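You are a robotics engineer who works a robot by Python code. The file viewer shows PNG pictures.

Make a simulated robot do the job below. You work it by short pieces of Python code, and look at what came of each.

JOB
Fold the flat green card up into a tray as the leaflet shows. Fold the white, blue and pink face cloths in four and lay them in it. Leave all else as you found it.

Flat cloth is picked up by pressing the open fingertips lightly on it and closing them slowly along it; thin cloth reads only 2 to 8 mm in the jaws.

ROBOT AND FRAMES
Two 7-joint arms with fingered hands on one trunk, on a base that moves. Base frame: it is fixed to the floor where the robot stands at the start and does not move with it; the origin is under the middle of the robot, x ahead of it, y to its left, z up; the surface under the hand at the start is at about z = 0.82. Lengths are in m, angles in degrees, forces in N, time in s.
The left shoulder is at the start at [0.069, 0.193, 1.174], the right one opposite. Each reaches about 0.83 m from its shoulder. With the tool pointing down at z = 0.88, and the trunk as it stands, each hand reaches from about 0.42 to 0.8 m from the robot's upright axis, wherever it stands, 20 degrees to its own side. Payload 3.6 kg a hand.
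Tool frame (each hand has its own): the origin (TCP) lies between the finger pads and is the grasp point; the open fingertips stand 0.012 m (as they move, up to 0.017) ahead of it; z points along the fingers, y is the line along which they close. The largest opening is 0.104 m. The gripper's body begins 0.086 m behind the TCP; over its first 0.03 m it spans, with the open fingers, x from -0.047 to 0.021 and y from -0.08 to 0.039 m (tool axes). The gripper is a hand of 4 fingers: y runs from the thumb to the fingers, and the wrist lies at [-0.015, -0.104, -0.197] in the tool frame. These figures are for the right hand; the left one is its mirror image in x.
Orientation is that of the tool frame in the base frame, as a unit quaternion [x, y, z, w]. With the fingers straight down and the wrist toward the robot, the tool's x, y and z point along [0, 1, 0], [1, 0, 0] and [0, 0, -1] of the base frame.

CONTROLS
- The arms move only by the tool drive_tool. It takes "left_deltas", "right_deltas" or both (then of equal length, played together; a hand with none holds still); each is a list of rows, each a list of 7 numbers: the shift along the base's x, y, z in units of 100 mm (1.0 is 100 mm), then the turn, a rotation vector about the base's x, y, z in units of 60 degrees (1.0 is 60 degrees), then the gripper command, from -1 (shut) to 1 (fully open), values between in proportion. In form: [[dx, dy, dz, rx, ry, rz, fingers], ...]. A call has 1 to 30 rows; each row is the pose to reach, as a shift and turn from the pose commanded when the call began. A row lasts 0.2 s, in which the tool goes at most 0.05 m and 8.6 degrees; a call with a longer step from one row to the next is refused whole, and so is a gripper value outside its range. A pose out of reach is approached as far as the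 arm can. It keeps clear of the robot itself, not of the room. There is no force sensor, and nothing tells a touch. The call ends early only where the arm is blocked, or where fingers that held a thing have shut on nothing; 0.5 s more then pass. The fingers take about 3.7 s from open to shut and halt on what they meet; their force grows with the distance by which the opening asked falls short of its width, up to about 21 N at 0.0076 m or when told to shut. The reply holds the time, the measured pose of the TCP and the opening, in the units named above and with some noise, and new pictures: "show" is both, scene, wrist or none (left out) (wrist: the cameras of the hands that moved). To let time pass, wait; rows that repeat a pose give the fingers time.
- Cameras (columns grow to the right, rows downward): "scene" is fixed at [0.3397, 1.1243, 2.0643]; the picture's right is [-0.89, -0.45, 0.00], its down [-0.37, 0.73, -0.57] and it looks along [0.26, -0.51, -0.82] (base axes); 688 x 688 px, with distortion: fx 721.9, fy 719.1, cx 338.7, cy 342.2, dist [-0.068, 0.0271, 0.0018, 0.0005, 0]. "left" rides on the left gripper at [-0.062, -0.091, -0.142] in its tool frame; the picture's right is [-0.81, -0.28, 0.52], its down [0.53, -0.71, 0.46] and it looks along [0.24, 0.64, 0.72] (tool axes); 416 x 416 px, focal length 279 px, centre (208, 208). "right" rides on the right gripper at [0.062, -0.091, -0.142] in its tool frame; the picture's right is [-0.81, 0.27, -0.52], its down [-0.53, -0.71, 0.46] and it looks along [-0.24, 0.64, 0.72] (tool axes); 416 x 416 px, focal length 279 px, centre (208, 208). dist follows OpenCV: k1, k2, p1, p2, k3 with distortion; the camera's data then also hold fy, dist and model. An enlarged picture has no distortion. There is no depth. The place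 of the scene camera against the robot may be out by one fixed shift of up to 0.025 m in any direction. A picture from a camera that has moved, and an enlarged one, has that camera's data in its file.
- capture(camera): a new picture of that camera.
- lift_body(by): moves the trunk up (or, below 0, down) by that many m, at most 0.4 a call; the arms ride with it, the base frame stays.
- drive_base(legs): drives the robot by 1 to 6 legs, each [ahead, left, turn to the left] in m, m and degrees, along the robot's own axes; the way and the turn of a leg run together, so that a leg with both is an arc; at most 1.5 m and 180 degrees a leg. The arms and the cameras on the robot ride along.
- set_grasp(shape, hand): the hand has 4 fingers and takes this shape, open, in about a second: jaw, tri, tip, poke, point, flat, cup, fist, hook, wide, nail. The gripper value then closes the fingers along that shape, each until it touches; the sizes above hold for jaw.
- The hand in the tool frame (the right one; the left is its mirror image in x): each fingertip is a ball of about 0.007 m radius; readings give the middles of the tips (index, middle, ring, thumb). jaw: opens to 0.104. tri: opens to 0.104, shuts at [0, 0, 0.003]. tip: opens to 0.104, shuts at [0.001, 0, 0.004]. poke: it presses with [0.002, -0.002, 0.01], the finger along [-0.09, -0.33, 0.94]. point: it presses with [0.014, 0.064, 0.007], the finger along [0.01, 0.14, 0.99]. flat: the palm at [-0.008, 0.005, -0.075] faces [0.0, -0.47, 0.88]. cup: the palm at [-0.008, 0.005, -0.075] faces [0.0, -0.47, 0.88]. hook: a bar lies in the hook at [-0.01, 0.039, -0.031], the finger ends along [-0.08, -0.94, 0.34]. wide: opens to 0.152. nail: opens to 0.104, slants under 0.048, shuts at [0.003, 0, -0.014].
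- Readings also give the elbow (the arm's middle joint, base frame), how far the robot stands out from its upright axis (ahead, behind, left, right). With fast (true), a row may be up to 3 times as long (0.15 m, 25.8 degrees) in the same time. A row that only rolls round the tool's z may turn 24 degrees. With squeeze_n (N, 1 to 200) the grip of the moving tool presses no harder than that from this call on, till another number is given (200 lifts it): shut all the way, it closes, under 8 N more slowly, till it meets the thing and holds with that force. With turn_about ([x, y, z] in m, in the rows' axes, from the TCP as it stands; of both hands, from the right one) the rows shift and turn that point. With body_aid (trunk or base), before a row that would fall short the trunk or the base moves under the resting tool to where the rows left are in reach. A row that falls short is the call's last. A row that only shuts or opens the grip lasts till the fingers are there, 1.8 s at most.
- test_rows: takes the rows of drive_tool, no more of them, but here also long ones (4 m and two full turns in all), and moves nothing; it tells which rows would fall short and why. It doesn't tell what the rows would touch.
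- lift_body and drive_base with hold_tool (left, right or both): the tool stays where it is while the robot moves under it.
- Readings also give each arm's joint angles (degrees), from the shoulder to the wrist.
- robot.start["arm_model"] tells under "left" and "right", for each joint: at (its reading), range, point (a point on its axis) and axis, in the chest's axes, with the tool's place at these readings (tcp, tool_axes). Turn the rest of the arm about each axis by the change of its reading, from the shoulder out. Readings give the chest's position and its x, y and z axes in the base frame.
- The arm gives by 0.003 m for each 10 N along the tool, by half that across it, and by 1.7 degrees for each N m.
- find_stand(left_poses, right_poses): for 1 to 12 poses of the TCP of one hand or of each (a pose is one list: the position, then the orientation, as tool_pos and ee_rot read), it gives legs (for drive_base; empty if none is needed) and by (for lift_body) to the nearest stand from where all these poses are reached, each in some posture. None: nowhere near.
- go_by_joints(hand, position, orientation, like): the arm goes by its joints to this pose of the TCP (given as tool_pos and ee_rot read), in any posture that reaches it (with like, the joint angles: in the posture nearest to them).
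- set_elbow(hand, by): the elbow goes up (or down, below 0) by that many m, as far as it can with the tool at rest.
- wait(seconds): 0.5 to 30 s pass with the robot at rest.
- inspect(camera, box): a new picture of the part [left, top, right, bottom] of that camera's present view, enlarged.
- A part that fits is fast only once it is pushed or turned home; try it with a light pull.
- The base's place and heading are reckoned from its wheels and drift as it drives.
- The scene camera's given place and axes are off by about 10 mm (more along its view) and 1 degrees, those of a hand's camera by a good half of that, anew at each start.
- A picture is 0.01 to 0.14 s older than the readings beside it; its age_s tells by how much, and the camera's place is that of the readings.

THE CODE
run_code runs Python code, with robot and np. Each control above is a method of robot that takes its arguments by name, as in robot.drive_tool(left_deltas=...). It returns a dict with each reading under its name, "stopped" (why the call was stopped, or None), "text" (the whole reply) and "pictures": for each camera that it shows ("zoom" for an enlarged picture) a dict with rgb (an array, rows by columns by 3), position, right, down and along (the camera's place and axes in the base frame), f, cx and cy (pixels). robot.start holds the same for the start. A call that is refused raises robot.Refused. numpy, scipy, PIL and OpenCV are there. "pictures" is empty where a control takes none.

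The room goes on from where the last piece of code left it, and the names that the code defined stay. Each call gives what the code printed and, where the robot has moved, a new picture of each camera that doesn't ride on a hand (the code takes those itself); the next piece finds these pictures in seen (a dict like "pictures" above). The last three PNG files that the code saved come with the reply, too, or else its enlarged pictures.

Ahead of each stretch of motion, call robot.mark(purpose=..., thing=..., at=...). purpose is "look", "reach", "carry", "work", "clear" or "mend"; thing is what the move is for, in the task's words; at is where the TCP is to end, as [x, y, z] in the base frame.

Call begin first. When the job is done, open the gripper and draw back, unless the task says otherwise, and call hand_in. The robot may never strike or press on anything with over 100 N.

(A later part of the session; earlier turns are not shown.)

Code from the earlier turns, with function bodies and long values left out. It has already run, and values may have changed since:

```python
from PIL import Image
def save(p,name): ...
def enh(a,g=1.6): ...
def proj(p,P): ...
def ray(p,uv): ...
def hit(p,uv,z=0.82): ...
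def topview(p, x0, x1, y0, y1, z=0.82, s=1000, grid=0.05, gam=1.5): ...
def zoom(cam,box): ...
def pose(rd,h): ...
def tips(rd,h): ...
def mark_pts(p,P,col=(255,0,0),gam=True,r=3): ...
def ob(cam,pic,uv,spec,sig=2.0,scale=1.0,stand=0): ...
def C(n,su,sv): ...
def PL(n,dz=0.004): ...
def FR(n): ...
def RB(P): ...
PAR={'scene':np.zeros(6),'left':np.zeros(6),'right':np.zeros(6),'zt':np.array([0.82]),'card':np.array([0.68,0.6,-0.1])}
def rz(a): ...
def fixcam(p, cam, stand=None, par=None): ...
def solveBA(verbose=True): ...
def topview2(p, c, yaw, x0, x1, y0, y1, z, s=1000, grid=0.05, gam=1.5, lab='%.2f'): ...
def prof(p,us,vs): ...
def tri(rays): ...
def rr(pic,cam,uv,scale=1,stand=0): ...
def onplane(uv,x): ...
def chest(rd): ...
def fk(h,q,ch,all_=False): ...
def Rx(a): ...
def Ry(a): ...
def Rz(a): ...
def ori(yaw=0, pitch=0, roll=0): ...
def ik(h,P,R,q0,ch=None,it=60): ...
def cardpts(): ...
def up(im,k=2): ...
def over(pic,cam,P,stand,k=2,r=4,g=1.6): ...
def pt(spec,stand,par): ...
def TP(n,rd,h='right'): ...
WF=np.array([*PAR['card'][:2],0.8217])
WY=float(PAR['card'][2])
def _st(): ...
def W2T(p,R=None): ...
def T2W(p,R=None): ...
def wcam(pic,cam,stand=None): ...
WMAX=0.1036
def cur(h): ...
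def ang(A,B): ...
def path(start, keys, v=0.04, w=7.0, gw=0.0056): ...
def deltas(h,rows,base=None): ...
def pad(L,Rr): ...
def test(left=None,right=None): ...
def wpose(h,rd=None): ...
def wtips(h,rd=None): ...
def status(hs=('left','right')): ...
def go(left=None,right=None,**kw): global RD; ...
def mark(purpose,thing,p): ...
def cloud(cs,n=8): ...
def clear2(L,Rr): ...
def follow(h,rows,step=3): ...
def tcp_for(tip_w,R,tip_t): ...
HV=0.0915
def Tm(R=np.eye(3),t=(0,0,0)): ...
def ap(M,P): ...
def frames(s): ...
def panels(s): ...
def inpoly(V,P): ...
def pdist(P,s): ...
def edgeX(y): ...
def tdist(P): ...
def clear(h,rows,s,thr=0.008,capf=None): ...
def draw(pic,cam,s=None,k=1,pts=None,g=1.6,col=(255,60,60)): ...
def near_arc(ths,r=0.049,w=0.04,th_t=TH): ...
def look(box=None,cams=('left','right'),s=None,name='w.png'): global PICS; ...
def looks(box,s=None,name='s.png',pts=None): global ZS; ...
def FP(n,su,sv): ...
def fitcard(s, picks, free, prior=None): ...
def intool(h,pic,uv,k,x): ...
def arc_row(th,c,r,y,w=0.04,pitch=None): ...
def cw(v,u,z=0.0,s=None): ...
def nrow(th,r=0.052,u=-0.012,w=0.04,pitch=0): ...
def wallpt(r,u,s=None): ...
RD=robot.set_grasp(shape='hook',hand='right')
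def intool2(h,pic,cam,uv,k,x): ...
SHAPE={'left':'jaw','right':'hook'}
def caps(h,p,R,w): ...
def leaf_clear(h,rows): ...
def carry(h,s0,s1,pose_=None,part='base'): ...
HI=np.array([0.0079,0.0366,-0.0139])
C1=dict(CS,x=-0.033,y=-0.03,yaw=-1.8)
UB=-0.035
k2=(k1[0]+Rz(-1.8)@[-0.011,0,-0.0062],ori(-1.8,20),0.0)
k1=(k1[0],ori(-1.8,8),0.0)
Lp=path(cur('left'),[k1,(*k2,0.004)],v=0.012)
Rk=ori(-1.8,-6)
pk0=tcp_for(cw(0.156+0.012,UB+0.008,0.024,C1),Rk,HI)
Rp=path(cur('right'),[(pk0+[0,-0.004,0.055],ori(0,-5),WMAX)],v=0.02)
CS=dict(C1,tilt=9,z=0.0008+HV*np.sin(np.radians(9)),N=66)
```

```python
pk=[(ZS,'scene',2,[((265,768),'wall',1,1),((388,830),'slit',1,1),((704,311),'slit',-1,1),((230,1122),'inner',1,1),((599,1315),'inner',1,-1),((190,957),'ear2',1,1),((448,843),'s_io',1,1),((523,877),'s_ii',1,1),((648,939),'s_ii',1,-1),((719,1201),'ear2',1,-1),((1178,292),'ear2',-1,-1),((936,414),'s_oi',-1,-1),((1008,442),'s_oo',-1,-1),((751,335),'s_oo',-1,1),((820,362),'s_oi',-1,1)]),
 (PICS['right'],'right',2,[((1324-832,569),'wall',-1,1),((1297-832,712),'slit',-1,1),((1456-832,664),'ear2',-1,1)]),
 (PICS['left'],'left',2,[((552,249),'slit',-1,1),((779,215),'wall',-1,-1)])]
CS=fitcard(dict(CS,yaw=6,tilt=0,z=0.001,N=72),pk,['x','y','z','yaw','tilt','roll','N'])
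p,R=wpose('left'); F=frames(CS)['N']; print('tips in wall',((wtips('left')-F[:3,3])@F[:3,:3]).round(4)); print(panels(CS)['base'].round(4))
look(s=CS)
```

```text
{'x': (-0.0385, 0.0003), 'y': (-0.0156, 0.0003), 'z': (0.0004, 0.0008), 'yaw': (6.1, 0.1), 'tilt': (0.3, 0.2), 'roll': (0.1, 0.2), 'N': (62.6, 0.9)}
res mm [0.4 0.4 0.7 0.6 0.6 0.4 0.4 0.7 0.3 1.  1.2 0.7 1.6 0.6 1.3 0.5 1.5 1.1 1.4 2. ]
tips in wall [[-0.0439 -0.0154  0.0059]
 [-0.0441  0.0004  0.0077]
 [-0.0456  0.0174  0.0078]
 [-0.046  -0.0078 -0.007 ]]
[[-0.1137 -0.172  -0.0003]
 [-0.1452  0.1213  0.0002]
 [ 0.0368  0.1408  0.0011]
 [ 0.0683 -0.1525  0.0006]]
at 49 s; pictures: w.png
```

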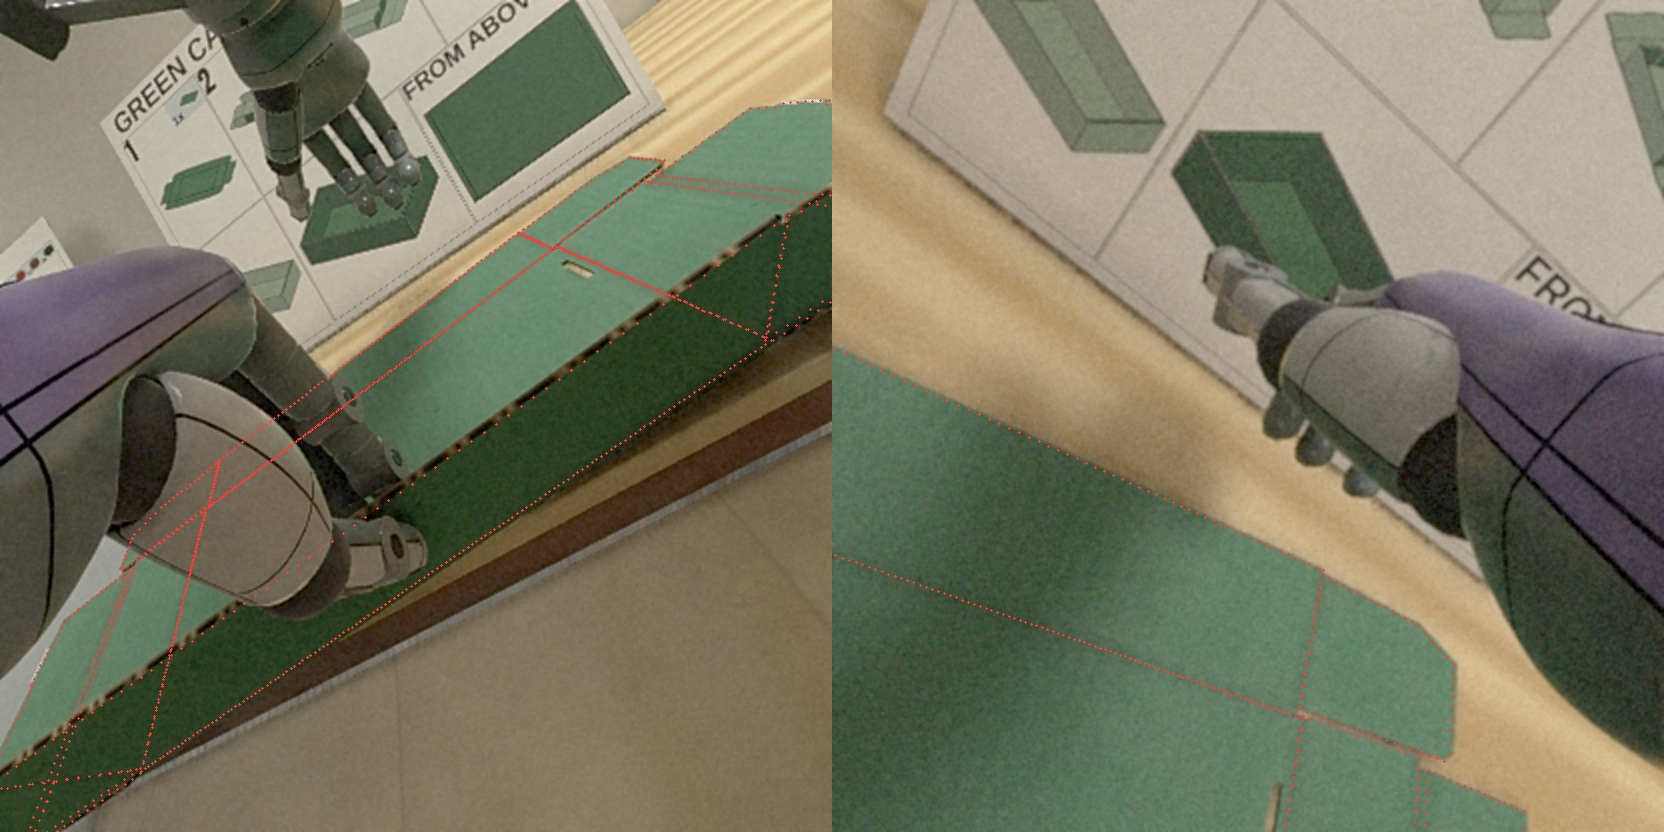

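```python
p,R,w=cur('left'); k=(p+Rz(6)@[-0.008,0,-0.0055],ori(0,29),0.0)
Rk=ori(6,-6); pk0=tcp_for(cw(0.156+0.013,UB-0.008,0.024),Rk,HI)
Rp=path(cur('right'),[(pk0+[0,0,0.04],Rk,WMAX)],v=0.008)
Lp=path(cur('left'),[k],v=0.003); test(Lp,Rp)
mark('work','green card far long wall',k[0])
go(Lp,Rp); status()
CS.update(tilt=9,z=0.014,x=-0.041)
look(s=CS); looks([150,300,470,620],CS,pts=np.vstack([wtips('left'),wtips('right')]))
```

```text
test 4 rows: every row is in reach
left fingertips at the last pose, as now bent (base frame): [[0.553, 0.602, 0.856], [0.553, 0.619, 0.857], [0.552, 0.635, 0.858], [0.541, 0.609, 0.85]]
right fingertips at the last pose, as now bent (base frame): [[0.832, 0.575, 0.889], [0.835, 0.557, 0.882], [0.83, 0.538, 0.887], [0.849, 0.616, 0.911]]
left at [-0.1554 -0.0377  0.039 ] err mm [-0.5 -1.   3.5] deg 0.2 w 0.0 q [54.5, 15.1, -69.1, 117.7, -31.4, -89.3, 67.0]
   tips [[-0.1502, -0.0427, 0.0378], [-0.1511, -0.027, 0.0387], [-0.1543, -0.0102, 0.0397], [-0.1627, -0.037, 0.0317]]
right at [ 0.097  -0.0526  0.0544] err mm [-0.3 -0.5  0.4] deg 0.0 w 0.0399 q [101.7, 1.7, -62.6, 30.9, 47.8, -60.2, 22.4]
   tips [[0.1313, -0.0412, 0.0685], [0.1363, -0.0582, 0.0603], [0.132, -0.0782, 0.0658], [0.1429, 0.0013, 0.0904]]
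at 51 s; pictures: scene, w.png, s.png
```

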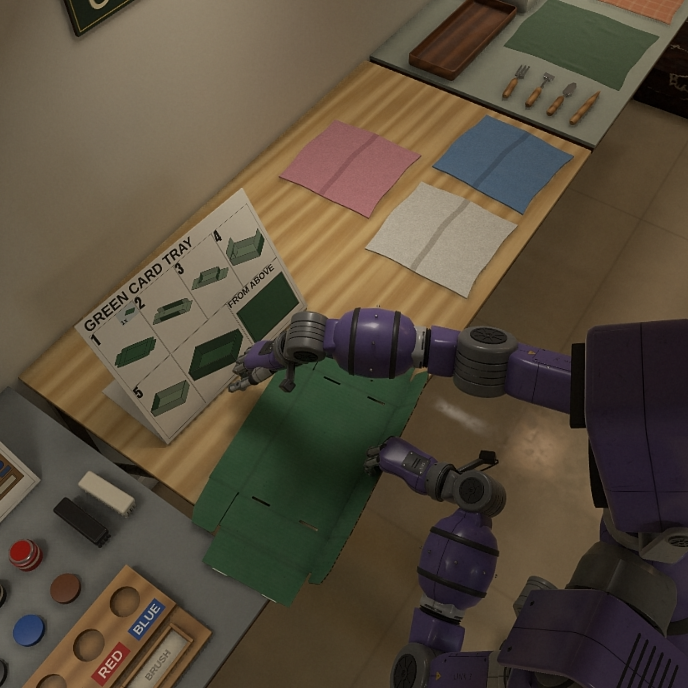

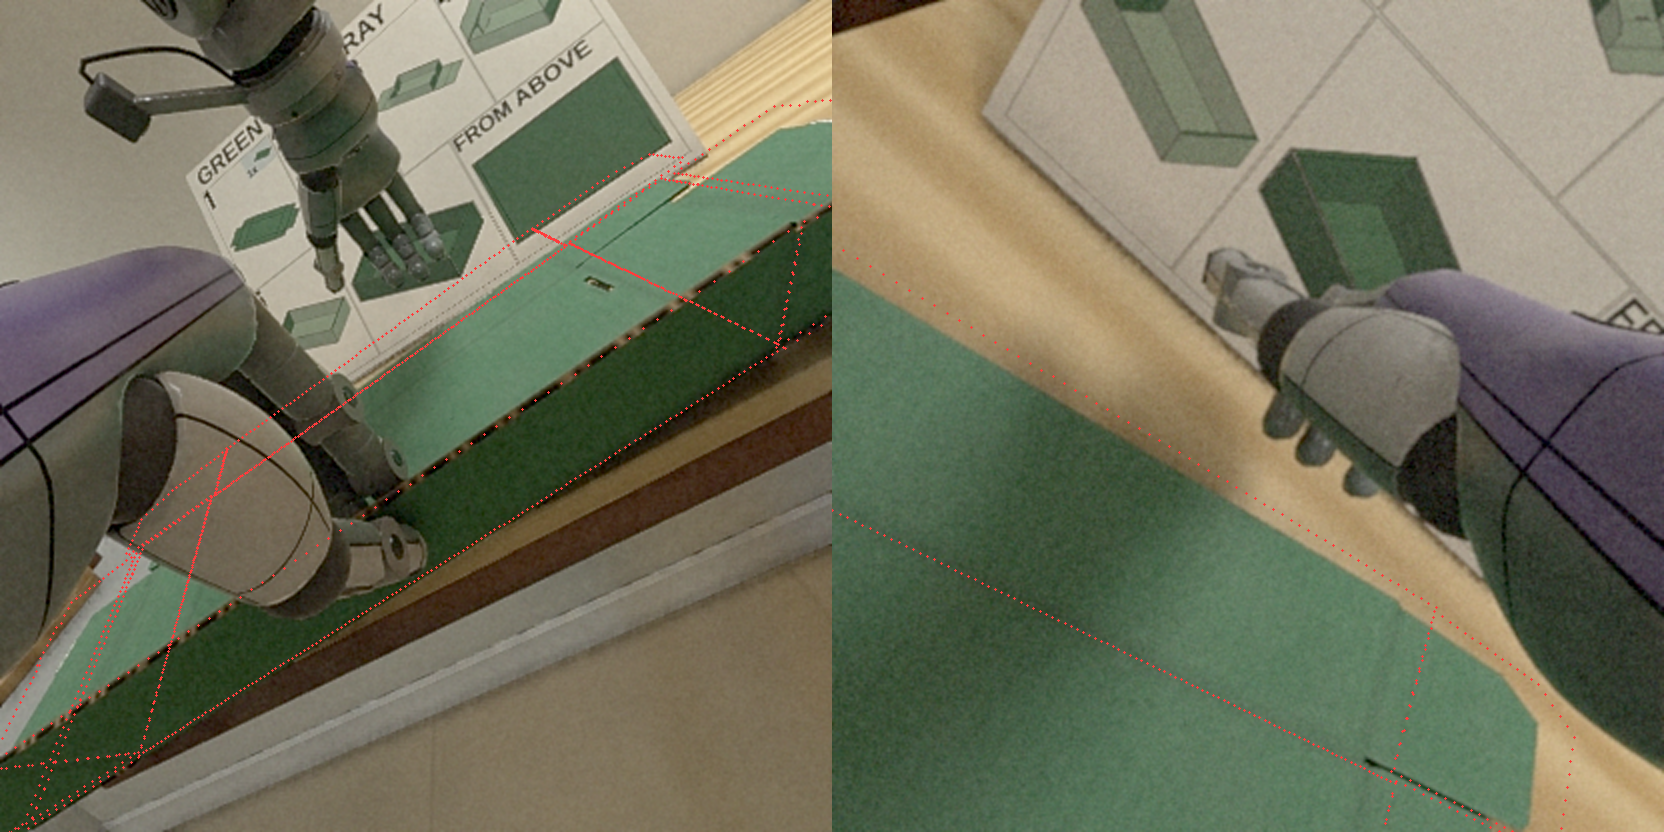

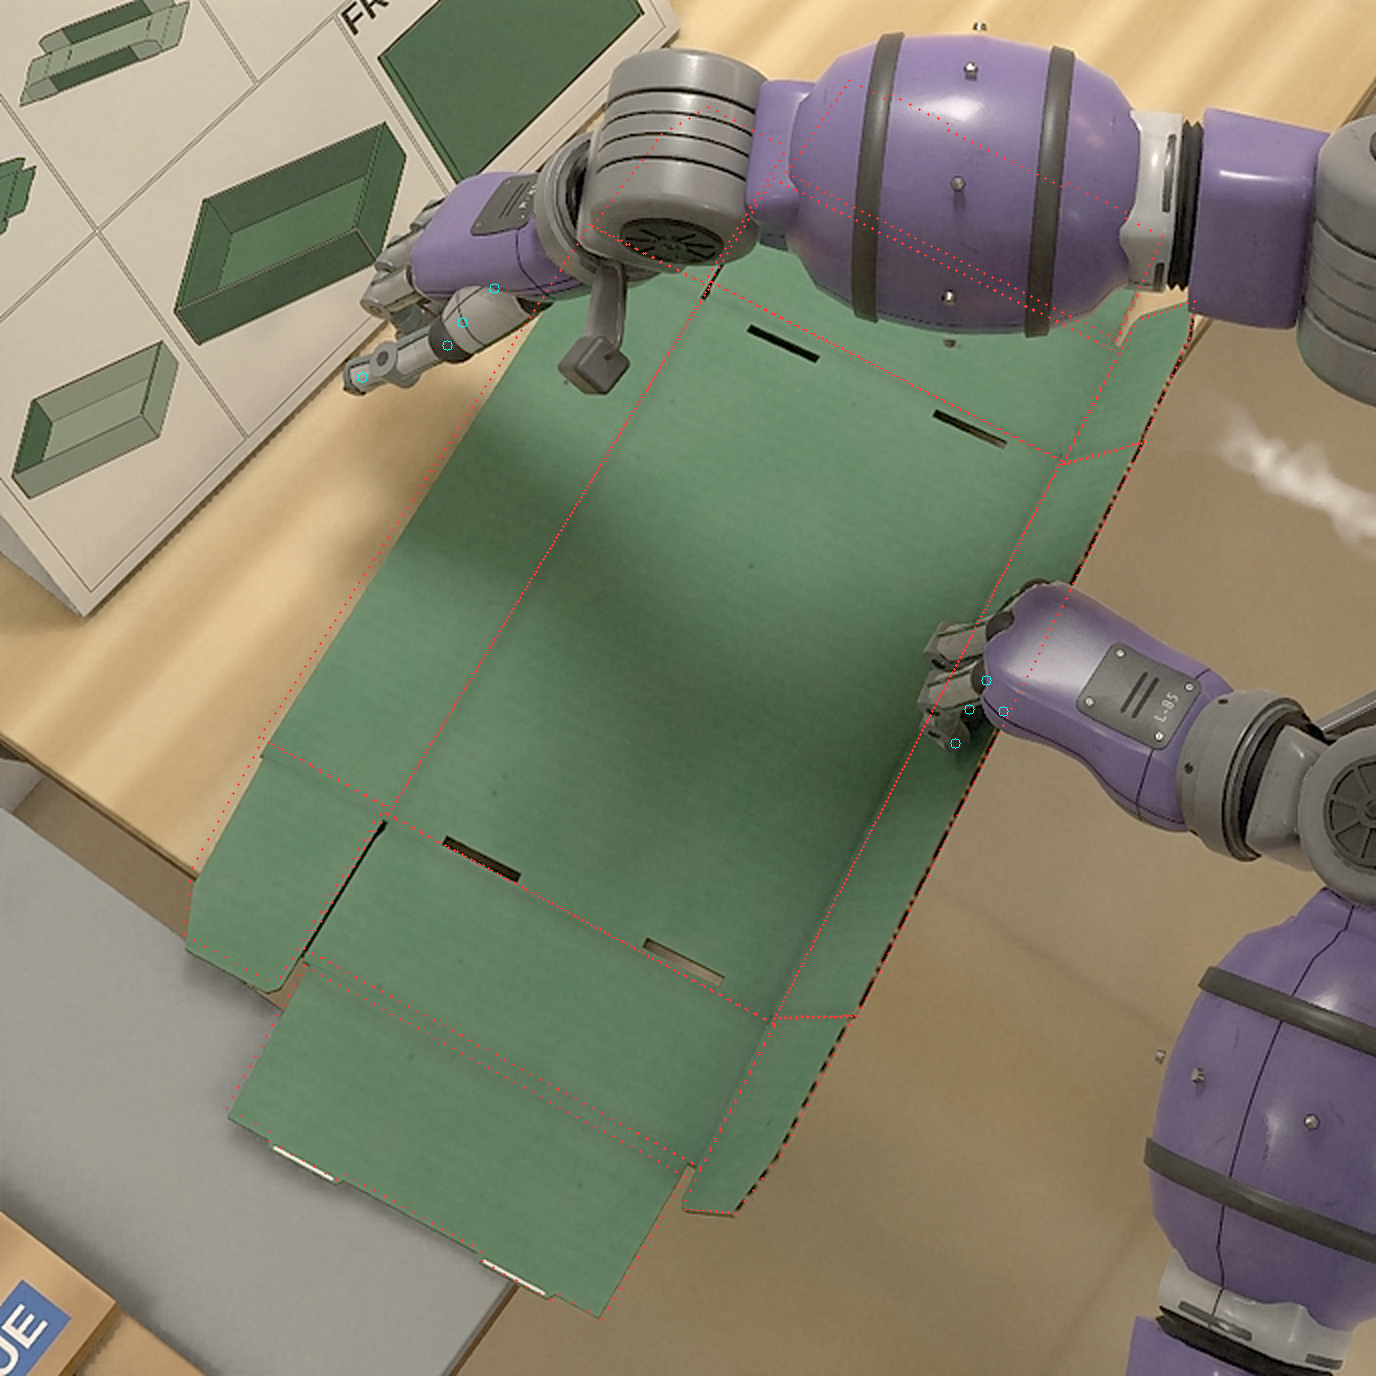

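```python
pk=[(ZS,'scene',2,[((261,757),'wall',1,1),((385,823),'slit',1,1),((704,298),'slit',-1,1),((228,1117),'inner',1,1),((600,1316),'inner',1,-1),((186,948),'ear2',1,1),((447,836),'s_io',1,1),((521,873),'s_ii',1,1),((647,938),'s_ii',1,-1),((735,1215),'ear2',1,-1),((936,410),'s_oi',-1,-1),((1008,440),'s_oo',-1,-1),((751,325),'s_oo',-1,1),((820,354),'s_oi',-1,1),((856,1017),'wall',1,-1)]),
 (PICS['right'],'right',2,[((1400-832,603),'wall',-1,1),((1365-832,761),'slit',-1,1),((1538-832,724),'ear2',-1,1)]),
 (PICS['left'],'left',2,[((577,267),'slit',-1,1),((794,224),'wall',-1,-1)])]
CS=fitcard(CS,pk,['x','y','z','yaw','tilt','roll','N','F'])
F=frames(CS)['N']; print('tips in wall',((wtips('left')-F[:3,3])@F[:3,:3]).round(4)); print(panels(CS)['base'].round(4),panels(CS)['F'].round(4)); print(RD['chest position'],RD['chest axes'])
```

```text
{'x': (-0.0384, 0.0003), 'y': (-0.0157, 0.0003), 'z': (0.005, 0.0008), 'yaw': (6.1, 0.1), 'tilt': (3.1, 0.4), 'roll': (-0.5, 0.2), 'N': (54.8, 0.8), 'F': (1.5, 1.1)}
res mm [0.6 0.6 0.8 0.5 0.7 0.6 0.1 0.6 0.2 1.  0.8 1.1 0.6 1.1 0.4 0.9 0.3 1.3 1.1 2.3]
tips in wall [[-0.0436 -0.0153  0.0057]
 [-0.0439  0.0005  0.0069]
 [-0.0457  0.0175  0.0065]
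 [-0.0461 -0.0082 -0.0074]]
[[-0.1137 -0.1721  0.0013]
 [-0.1449  0.1212 -0.0013]
 [ 0.0368  0.1406  0.0087]
 [ 0.068  -0.1527  0.0113]] [[ 0.0678 -0.1504  0.0113]
 [ 0.1315 -0.1436  0.0164]
 [ 0.1008  0.1452  0.0138]
 [ 0.0371  0.1384  0.0087]]
[0.1322, 0.6892, 1.1835] [[0.881, -0.0942, -0.4636], [0.1064, 0.9943, 0.0], [0.461, -0.0494, 0.886]]
at 51 s; pictures: none, as the robot has not moved
```

```python
p,R,w=cur('left'); k=(p+Rz(6)@[-0.004,0,-0.0033],ori(0,35),0.0)
pk0=tcp_for(cw(0.156+0.011,UB-0.008,0.023),Rk,HI)
Rp=path(cur('right'),[(pk0,Rk,WMAX)],v=0.01)
Lp=path(cur('left'),[k],v=0.002); test(Lp,Rp); leaf_clear('right',Rp)
mark('reach','green card far long wall',pk0)
go(Lp,Rp); status()
CS.update(tilt=9,z=0.014,x=-0.040,F=0)
look(s=CS); looks([150,300,470,620],CS,pts=np.vstack([wtips('left'),wtips('right')]))
```

```text
test 5 rows: every row is in reach
left fingertips at the last pose, as now bent (base frame): [[0.549, 0.602, 0.853], [0.549, 0.619, 0.854], [0.548, 0.635, 0.855], [0.538, 0.609, 0.846]]
right fingertips at the last pose, as now bent (base frame): [[0.83, 0.575, 0.848], [0.833, 0.557, 0.841], [0.828, 0.538, 0.846], [0.847, 0.616, 0.87]]
leaflet clearance 0.036
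left at [-0.1602 -0.0377  0.0353] err mm [-1.3 -0.6  3.1] deg 0.3 w 0.0 q [52.6, 16.4, -72.6, 116.8, -40.2, -86.5, 71.1]
   tips [[-0.1548, -0.0428, 0.0347], [-0.1557, -0.027, 0.0355], [-0.159, -0.0102, 0.0362], [-0.1666, -0.0369, 0.0272]]
right at [ 0.0952 -0.0533  0.0131] err mm [-0.2 -0.7  0.1] deg 0.0 w 0.0399 q [99.4, -1.5, -62.0, 23.1, 47.3, -54.0, 19.4]
   tips [[0.1294, -0.0419, 0.0272], [0.1344, -0.0589, 0.019], [0.1302, -0.0789, 0.0245], [0.1411, 0.0006, 0.0491]]
at 52 s; pictures: scene, w.png, s.png
```

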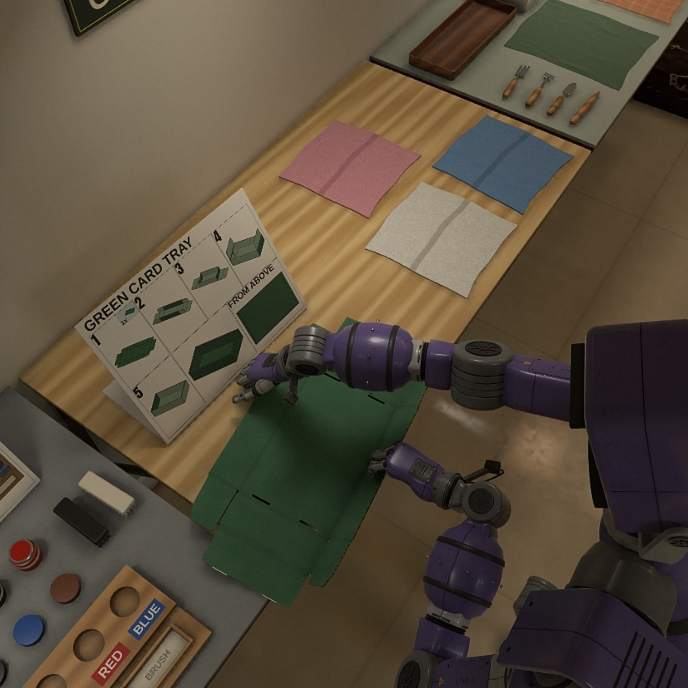

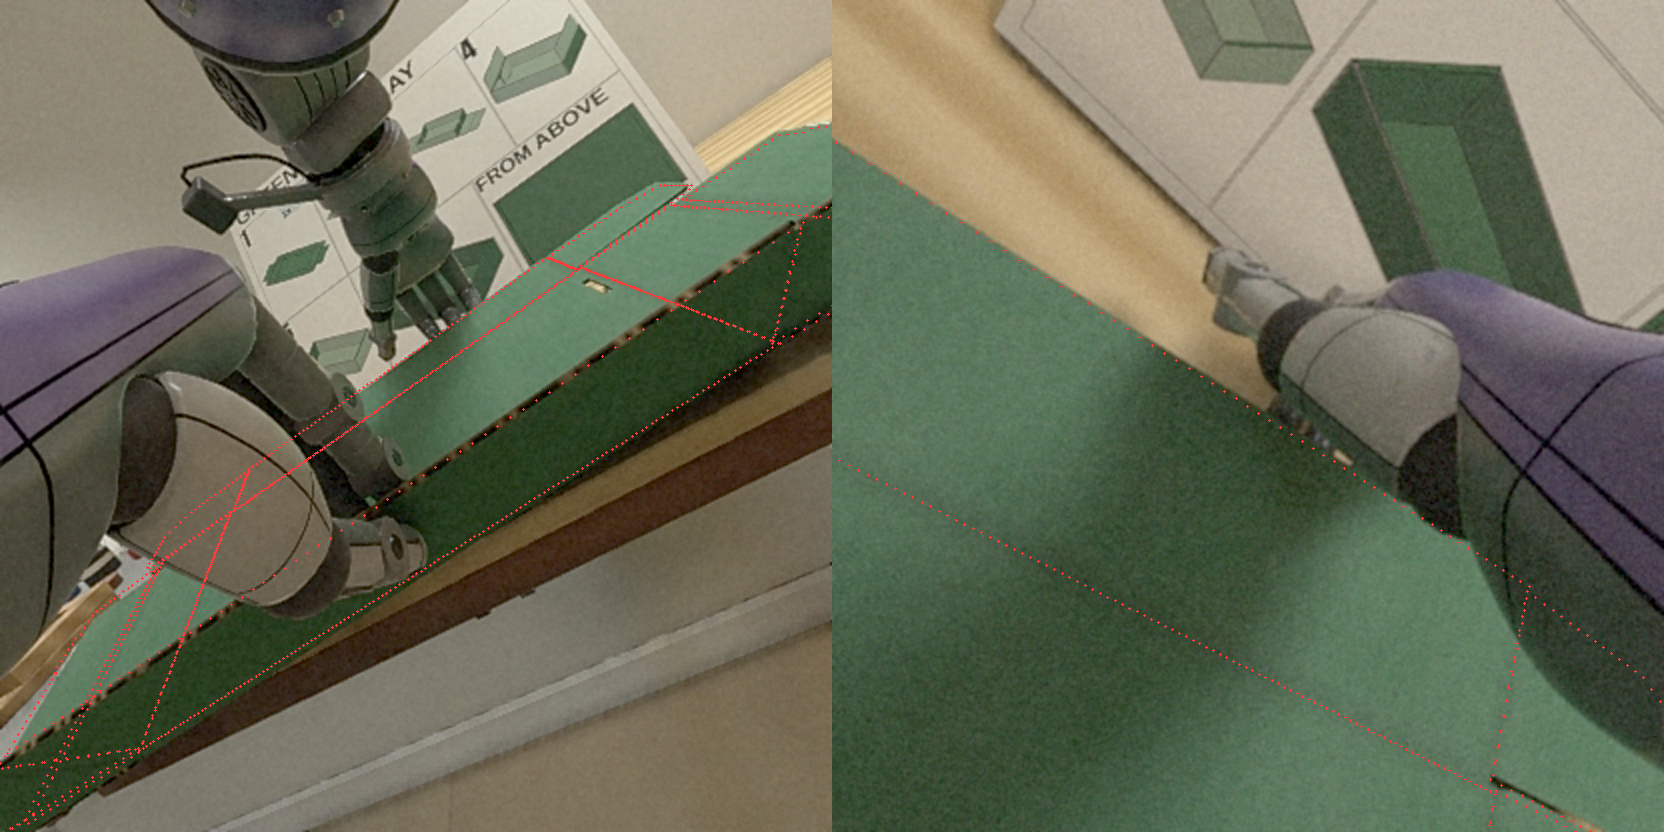

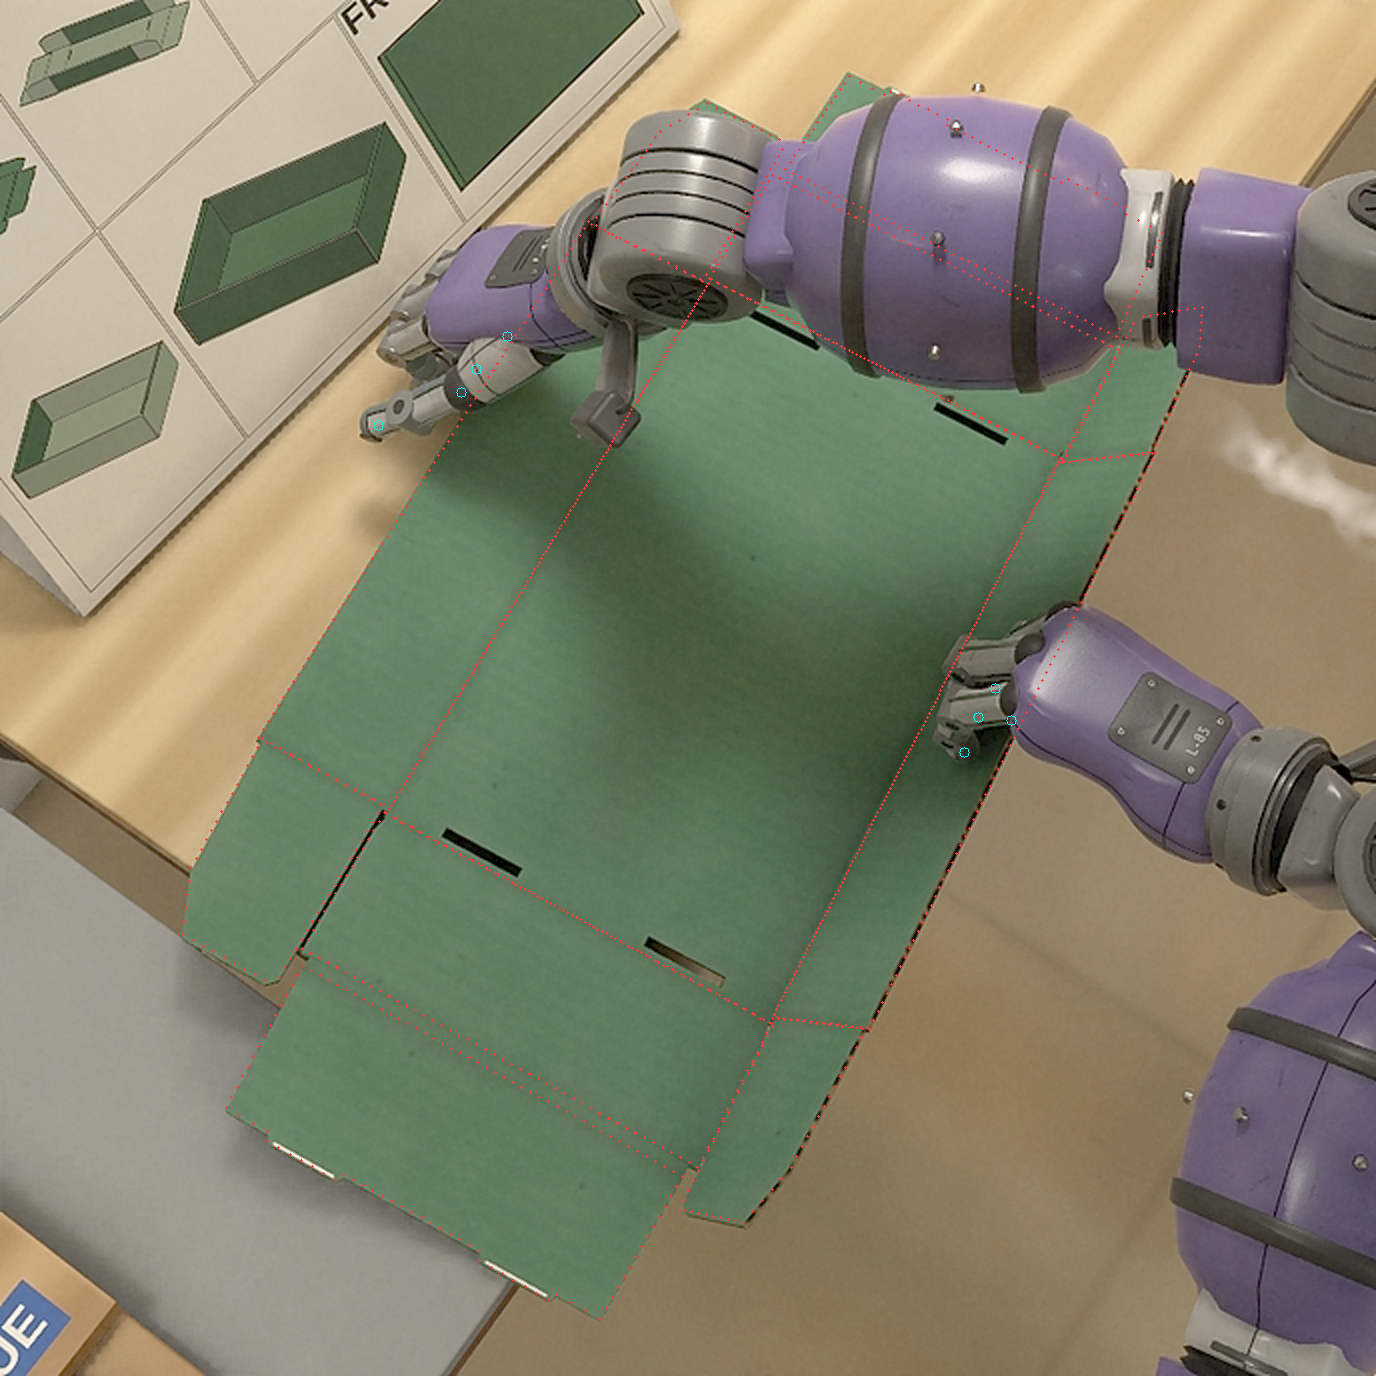

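```python
print(RD['right_fingertips'],RD['right_width'])
F=frames(CS)['F']; print('tips in far wall',((wtips('right')-F[:3,3])@F[:3,:3]).round(4)); print(panels(CS)['F'].round(4)); print(wpose('right')[1].round(3))
a=zoom('left',[160,110,280,230]); Image.fromarray(draw(a,'left',CS,2,wtips('right'))).save('a.png')
```

```text
[[0.0078, 0.0336, -0.0177], [-0.0097, 0.0376, -0.0099], [-0.0291, 0.0308, -0.0147], [0.0488, 0.0472, -0.0412]] 0.0399
tips in far wall [[ 0.0742 -0.0439 -0.0133]
 [ 0.076  -0.0613 -0.022 ]
 [ 0.0707 -0.0808 -0.0158]
 [ 0.0936 -0.0031  0.0062]]
[[ 0.0651 -0.1505  0.0296]
 [ 0.1282 -0.1438  0.0397]
 [ 0.0978  0.145   0.0371]
 [ 0.0346  0.1383  0.027 ]]
[[-0.104  0.989 -0.104]
 [ 0.995  0.103 -0.011]
 [ 0.    -0.104 -0.995]]
at 52 s; pictures: a.png
```

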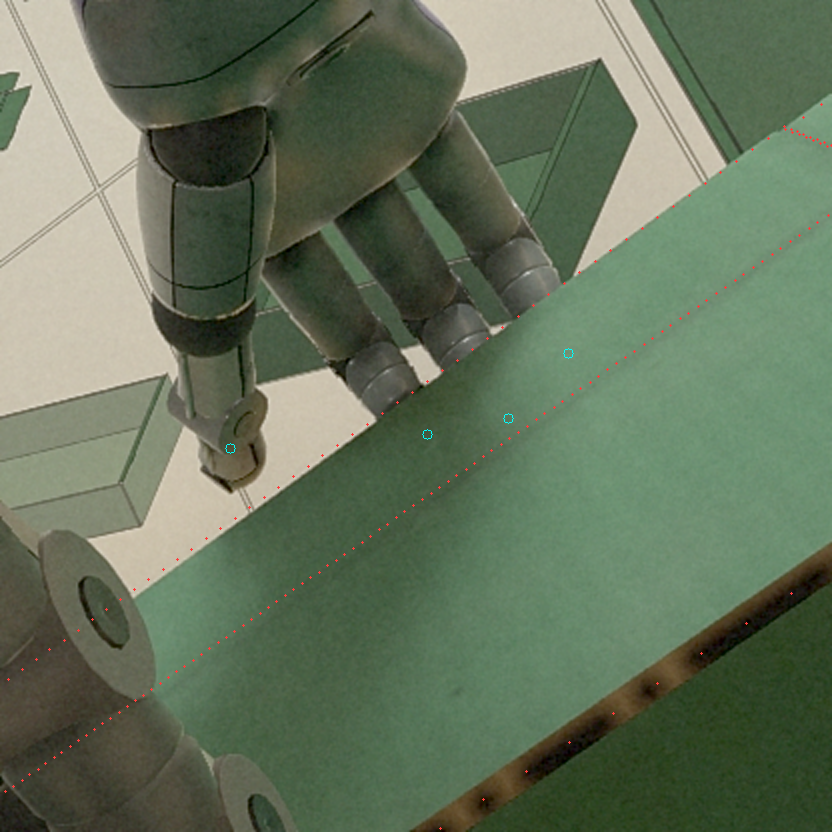

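```python
HI=np.array([0.0078,0.0336,-0.0177]); HM=np.array([-0.0097,0.0376,-0.0099]); HR=np.array([-0.0291,0.0308,-0.0147])
pr,R,w=cur('right'); d=Rz(6)@np.array([-1,0,0.])
kr1=(pr+0.019*d+[0,0,-0.001],R,w); kr2=(pr+0.0205*d+[0,0,-0.0075],R,w)
Rp=path(cur('right'),[kr1],v=0.005); n1=len(Rp); Rp+=path(kr1,[kr2],v=0.002)
C2=dict(CS,tilt=6,z=0.0008+0.085*np.sin(np.radians(6)),N=71)
Rl=ori(4,20); pl=tcp_for(wallpt(0.045,-0.008,C2),Rl,[0,-0.002,0.003]); print(cur('left')[0],pl)
k1=(pl,Rl,0.0); k2=(pl+[0.001,0,0.002],Rl,0.026)
Lp=[cur('left')]*n1+path(cur('left'),[k1],v=0.004)+path(k1,[k2])
print(len(Lp),len(Rp)); test(Lp,Rp)
mark('work','green card far long wall',kr2[0])
go(Lp,Rp); status(); CS=C2; print(RD['right_fingertips'])
look(s=CS); looks([150,300,470,620],CS,pts=np.vstack([wtips('left'),wtips('right')]))
```

```text
[-0.15886817 -0.03705501  0.03223747] [-0.14773877 -0.03494685  0.04447761]
14 8
test 14 rows: every row is in reach
left fingertips at the last pose, as now bent (base frame): [[0.561, 0.603, 0.866], [0.56, 0.62, 0.867], [0.558, 0.636, 0.869], [0.548, 0.609, 0.862]]
right fingertips at the last pose, as now bent (base frame): [[0.809, 0.575, 0.84], [0.813, 0.557, 0.833], [0.807, 0.538, 0.839], [0.827, 0.616, 0.863]]
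left at [-0.1457 -0.0356  0.0463] err mm [ 1.  -0.6 -0.2] deg 0.3 w 0.0271 q [56.7, 10.3, -62.2, 116.0, -21.6, -96.6, 61.7]
   tips [[-0.1253, -0.0407, 0.0499], [-0.1265, -0.0231, 0.0493], [-0.1266, -0.0067, 0.0535], [-0.1637, -0.0357, 0.0366]]
right at [ 0.0752 -0.056   0.0053] err mm [ 0.2 -1.4 -0.2] deg 0.1 w 0.0399 q [95.6, 7.2, -67.1, 42.0, 46.1, -58.6, 29.8]
   tips [[0.1094, -0.0447, 0.0194], [0.1144, -0.0618, 0.0112], [0.1111, -0.0821, 0.0175], [0.1211, -0.0023, 0.0413]]
[[0.0078, 0.0336, -0.0177], [-0.0097, 0.0376, -0.0099], [-0.0296, 0.0316, -0.0156], [0.0488, 0.0472, -0.0412]]
at 56 s; pictures: scene, w.png, s.png
```

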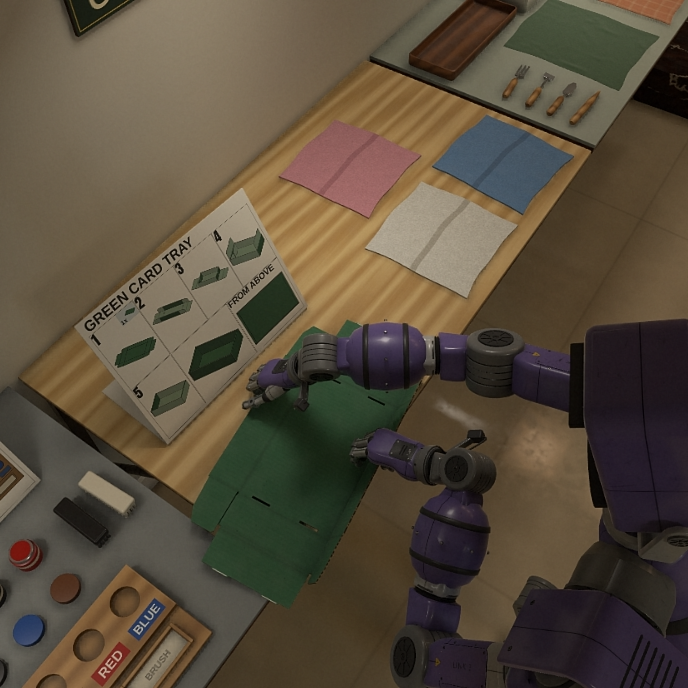

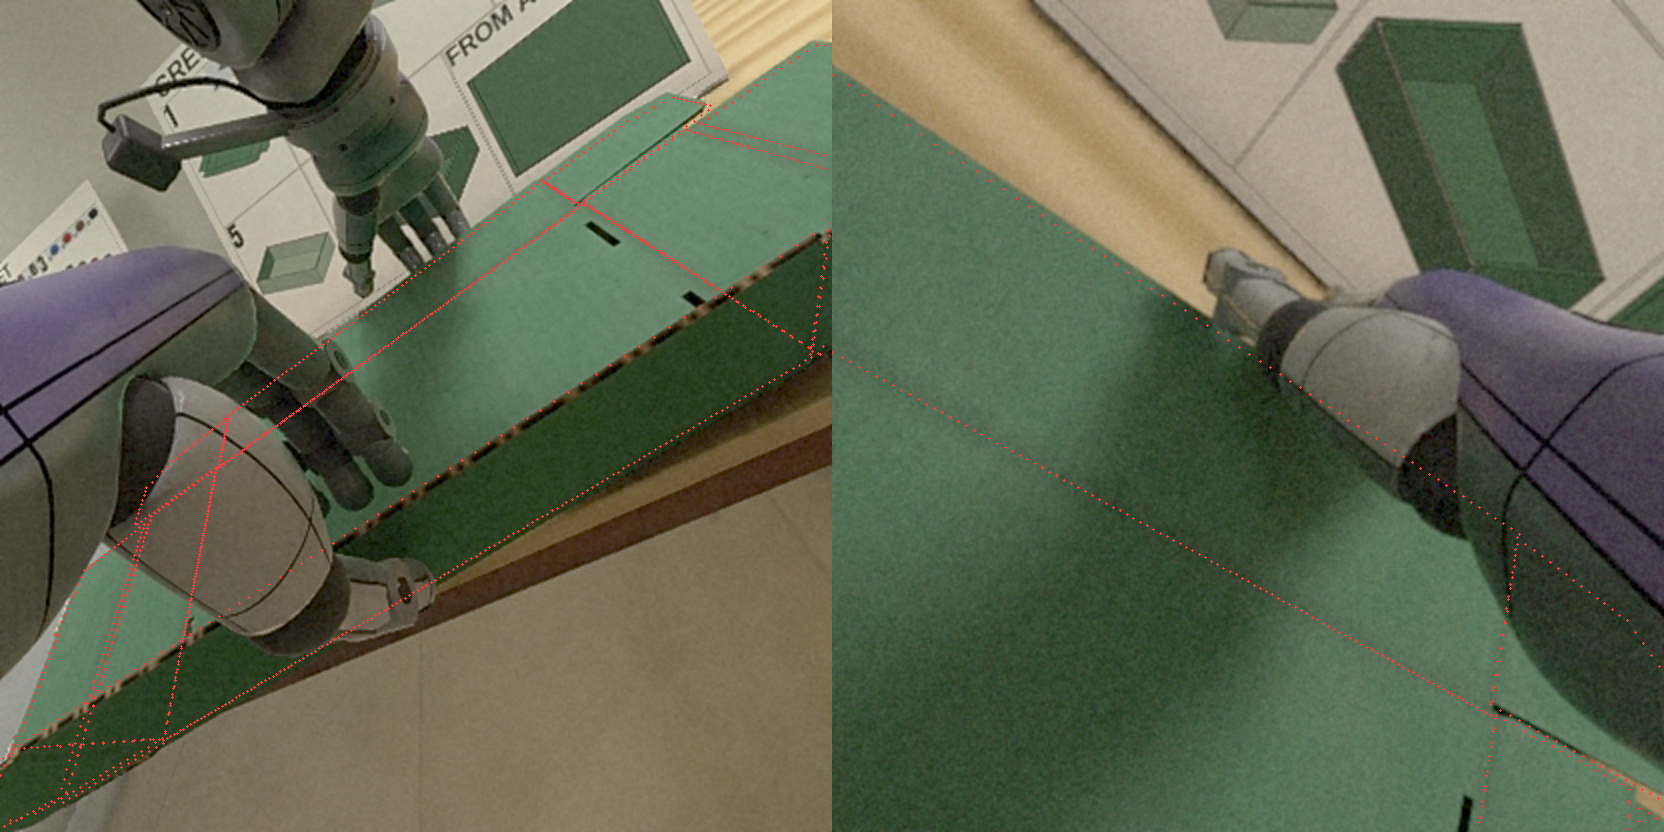

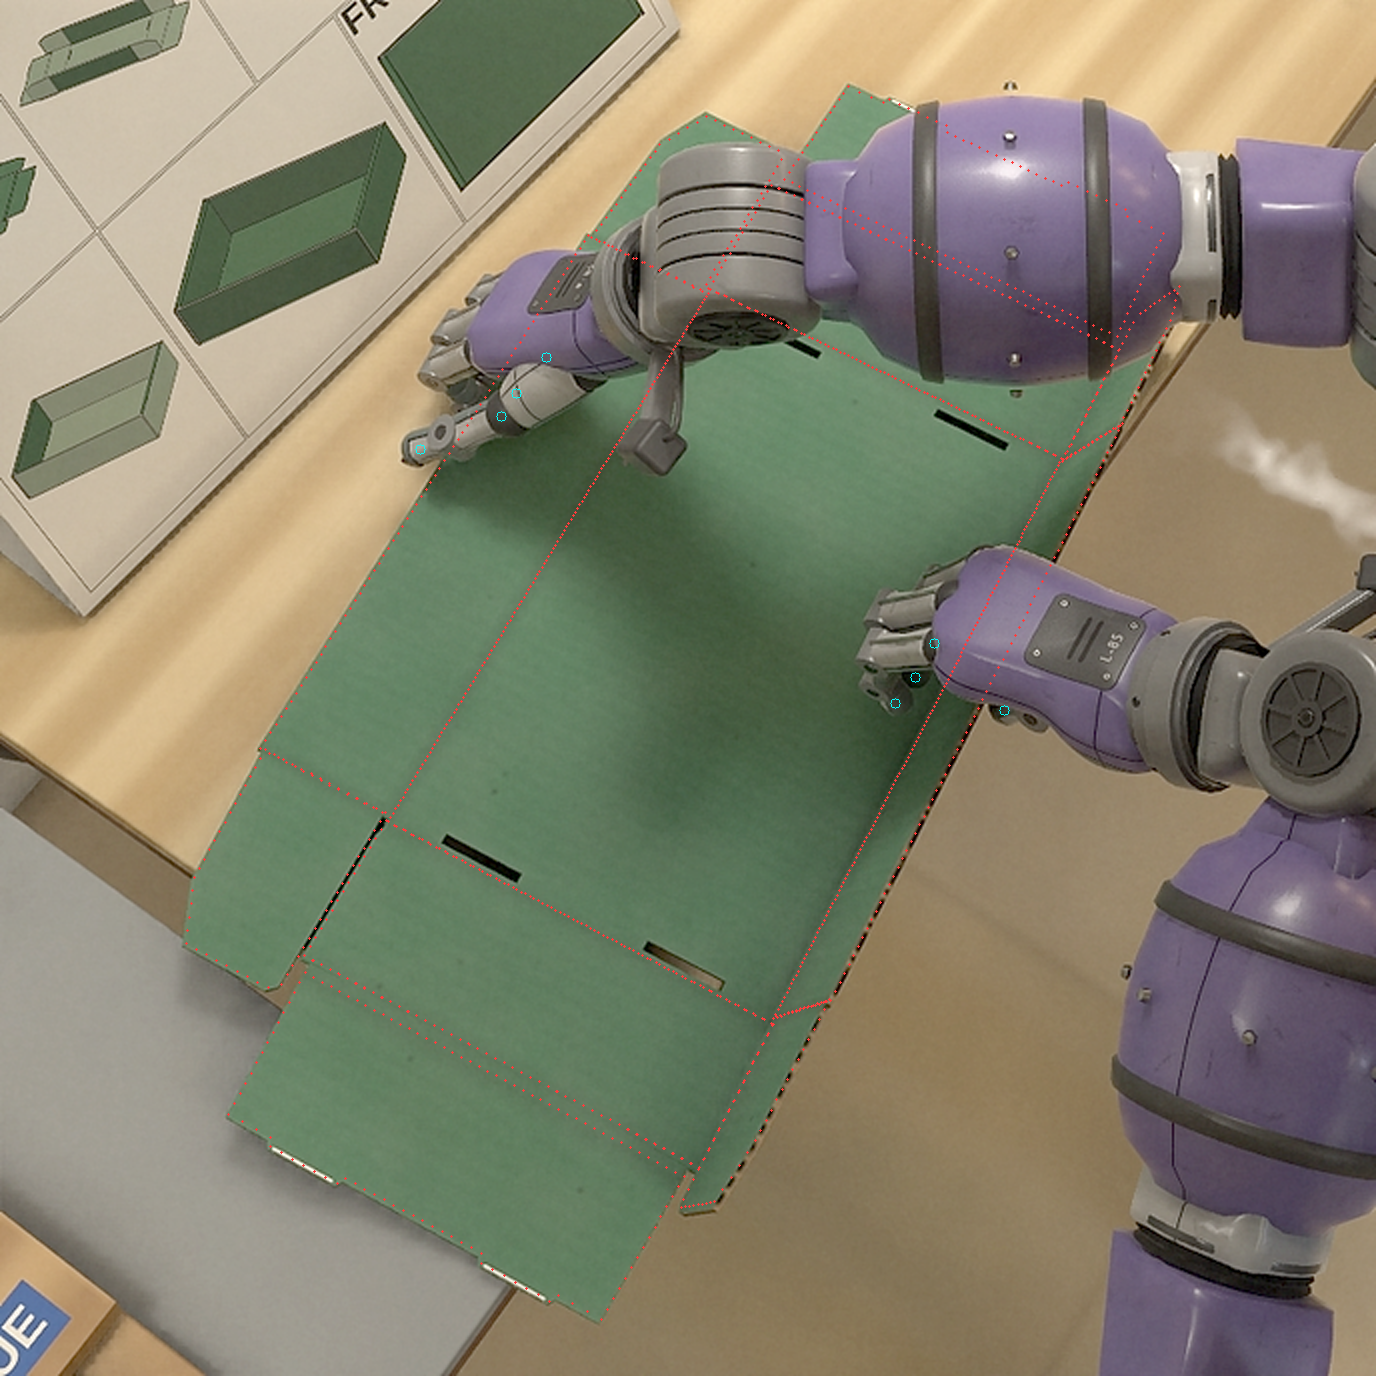

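```python
CS.update(x=-0.0392,y=-0.0152)
CF=dict(CS,tilt=0,roll=0,z=0.0008,N=68)
def far_stroke(ths,r0,s,ub,pitchf,roll=0.0068):
    rows=[]; r=r0; prev=None; info=[]
    for th in ths:
        t=np.radians(th); pit=pitchf(th); R=ori(s['yaw'],pit); Rc=ori(0,pit)
        d=np.array([np.cos(t),0,np.sin(t)]); n=np.array([np.sin(t),0,-np.cos(t)])
        if prev is not None: r-=roll*np.radians((th-prev[0])-(pit-prev[1]))
        prev=(th,pit); T=np.array([HI,HM,HR])@Rc.T; rel=T-T[0]; off=0.008-min(rel@n)
        pi=np.array([HV,ub,0.0008])+r*d+off*n; j=int(np.argmin(rel@n)); info.append((int(th),j,round(r+rel[j]@d,3)))
        rows.append((cw(*(pi-T[0]),s),R,WMAX))
    return rows,info
l=Rz(-CF['yaw'])@(wtips('right')[0]-[CF['x'],CF['y'],0]); print(l,np.hypot(l[0]-HV,l[2]),np.degrees(np.arctan2(l[2],l[0]-HV)))
pf_=lambda th: np.interp(th,[30,60,150,180],[-6,-4,10,10])
ths=np.arange(32,177,8); FS,info=far_stroke(ths,0.057,CF,l[1],pf_); print(info)
for ua in(0.07,0.08,0.09):
    Ra=ori(CF['yaw']-88,0); ha=(cw(-0.014,ua,0.012,CF),Ra,WMAX); clear2([ha],FS)
clear('left',[ha],dict(CF,F=178)); clear('right',FS,[dict(CF,F=t) for t in ths])
```

```text
[ 0.14466703 -0.04511462  0.01939087] 0.05659274798865839 20.037724927972903
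[(32, 0, np.float64(0.057)), (40, 0, np.float64(0.056)), (48, 2, np.float64(0.051)), (56, 2, np.float64(0.05)), (64, 2, np.float64(0.05)), (72, 2, np.float64(0.049)), (80, 2, np.float64(0.048)), (88, 2, np.float64(0.048)), (96, 2, np.float64(0.048)), (104, 2, np.float64(0.047)), (112, 2, np.float64(0.047)), (120, 2, np.float64(0.046)), (128, 2, np.float64(0.046)), (136, 2, np.float64(0.046)), (144, 2, np.float64(0.045)), (152, 2, np.float64(0.045)), (160, 1, np.float64(0.036)), (168, 1, np.float64(0.036)), (176, 1, np.float64(0.036))]
hand-hand clearance (0.01, 18, 'mid0', 'th0')
hand-hand clearance (0.018, 18, 'mid0', 'th0')
hand-hand clearance (0.028, 18, 'mid0', 'th0')
left near: {'base': (-0.0011, 0, 'index2'), 'F': (0.006, 0, 'ring2'), 'L': (-0.0001, 0, 'th2'), 'table': (0.0005, 0, 'index2')}
right near: {'F': (-0.002, 18, 'mid2'), 'table': (0.0018, 18, 'mid2'), 'base': (0.0002, 18, 'mid2')}
at 56 s; pictures: none, as the robot has not moved
```

```python
ua=0.082; Ra=ori(CF['yaw']-88,0)
def hold(z): return cw(-0.014,ua,z,CF)
p,R,w=cur('left')
Lp=path(cur('left'),[(p+[-0.012,0.012,0.04],ori(-5,14),0.04,0.02),(cw(-0.07,0.085,0.092,CF),ori(-48,3),0.075),(hold(0.04),Ra,WMAX),(hold(0.021),Ra,WMAX,0.012)])
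print(len(Lp)); test(Lp); clear2(Lp,None); clear('left',Lp,CS)
mark('reach','green card',hold(0.013))
Lp2=path(Lp[-1],[(hold(0.001),Ra,WMAX)],v=0.004)
go(Lp+Lp2); status(); print(RD['right_fingertips'],RD['left_fingertips'])
CS=dict(CF,F=26)
look(s=CS); looks([150,300,470,620],CS,pts=np.vstack([wtips('left'),wtips('right')]))
```

```text
17
test 17 rows: every row is in reach
left fingertips at the last pose, as now bent (base frame): [[0.646, 0.68, 0.839], [0.663, 0.68, 0.839], [0.679, 0.68, 0.843], [0.651, 0.721, 0.84]]
hand-hand clearance (0.019, 13, 'palm2', 'cam')
left near: {'base': (-0.0007, 16, 'mid2'), 'L': (0.0046, 16, 'th2')}
left at [-0.0596  0.064   0.0124] err mm [ 2.2 -0.9 11.4] deg 2.3 w 0.0944 q [76.2, 23.8, -42.8, 73.9, 76.0, -75.4, -53.1]
   tips [[-0.0576, 0.0058, 0.0116], [-0.0417, 0.0077, 0.0105], [-0.0244, 0.0093, 0.015], [-0.068, 0.1234, 0.0092]]
right at [ 0.0738 -0.0559  0.0032] err mm [-1.2 -1.2 -2.3] deg 0.6 w 0.0399 q [95.7, 6.8, -67.0, 41.0, 46.5, -58.7, 29.3]
   tips [[0.1072, -0.0442, 0.0156], [0.1131, -0.0617, 0.0088], [0.1097, -0.0809, 0.0142], [0.1203, -0.0023, 0.0389]]
[[0.0083, 0.0327, -0.0162], [-0.0097, 0.0376, -0.0099], [-0.0284, 0.0317, -0.0148], [0.0488, 0.0472, -0.0412]] [[-0.0066, 0.0578, 0.0028], [0.0094, 0.0582, 0.0042], [0.0268, 0.0593, 0.0], [0.0005, -0.0601, 0.001]]
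at 61 s; pictures: scene, w.png, s.png
```

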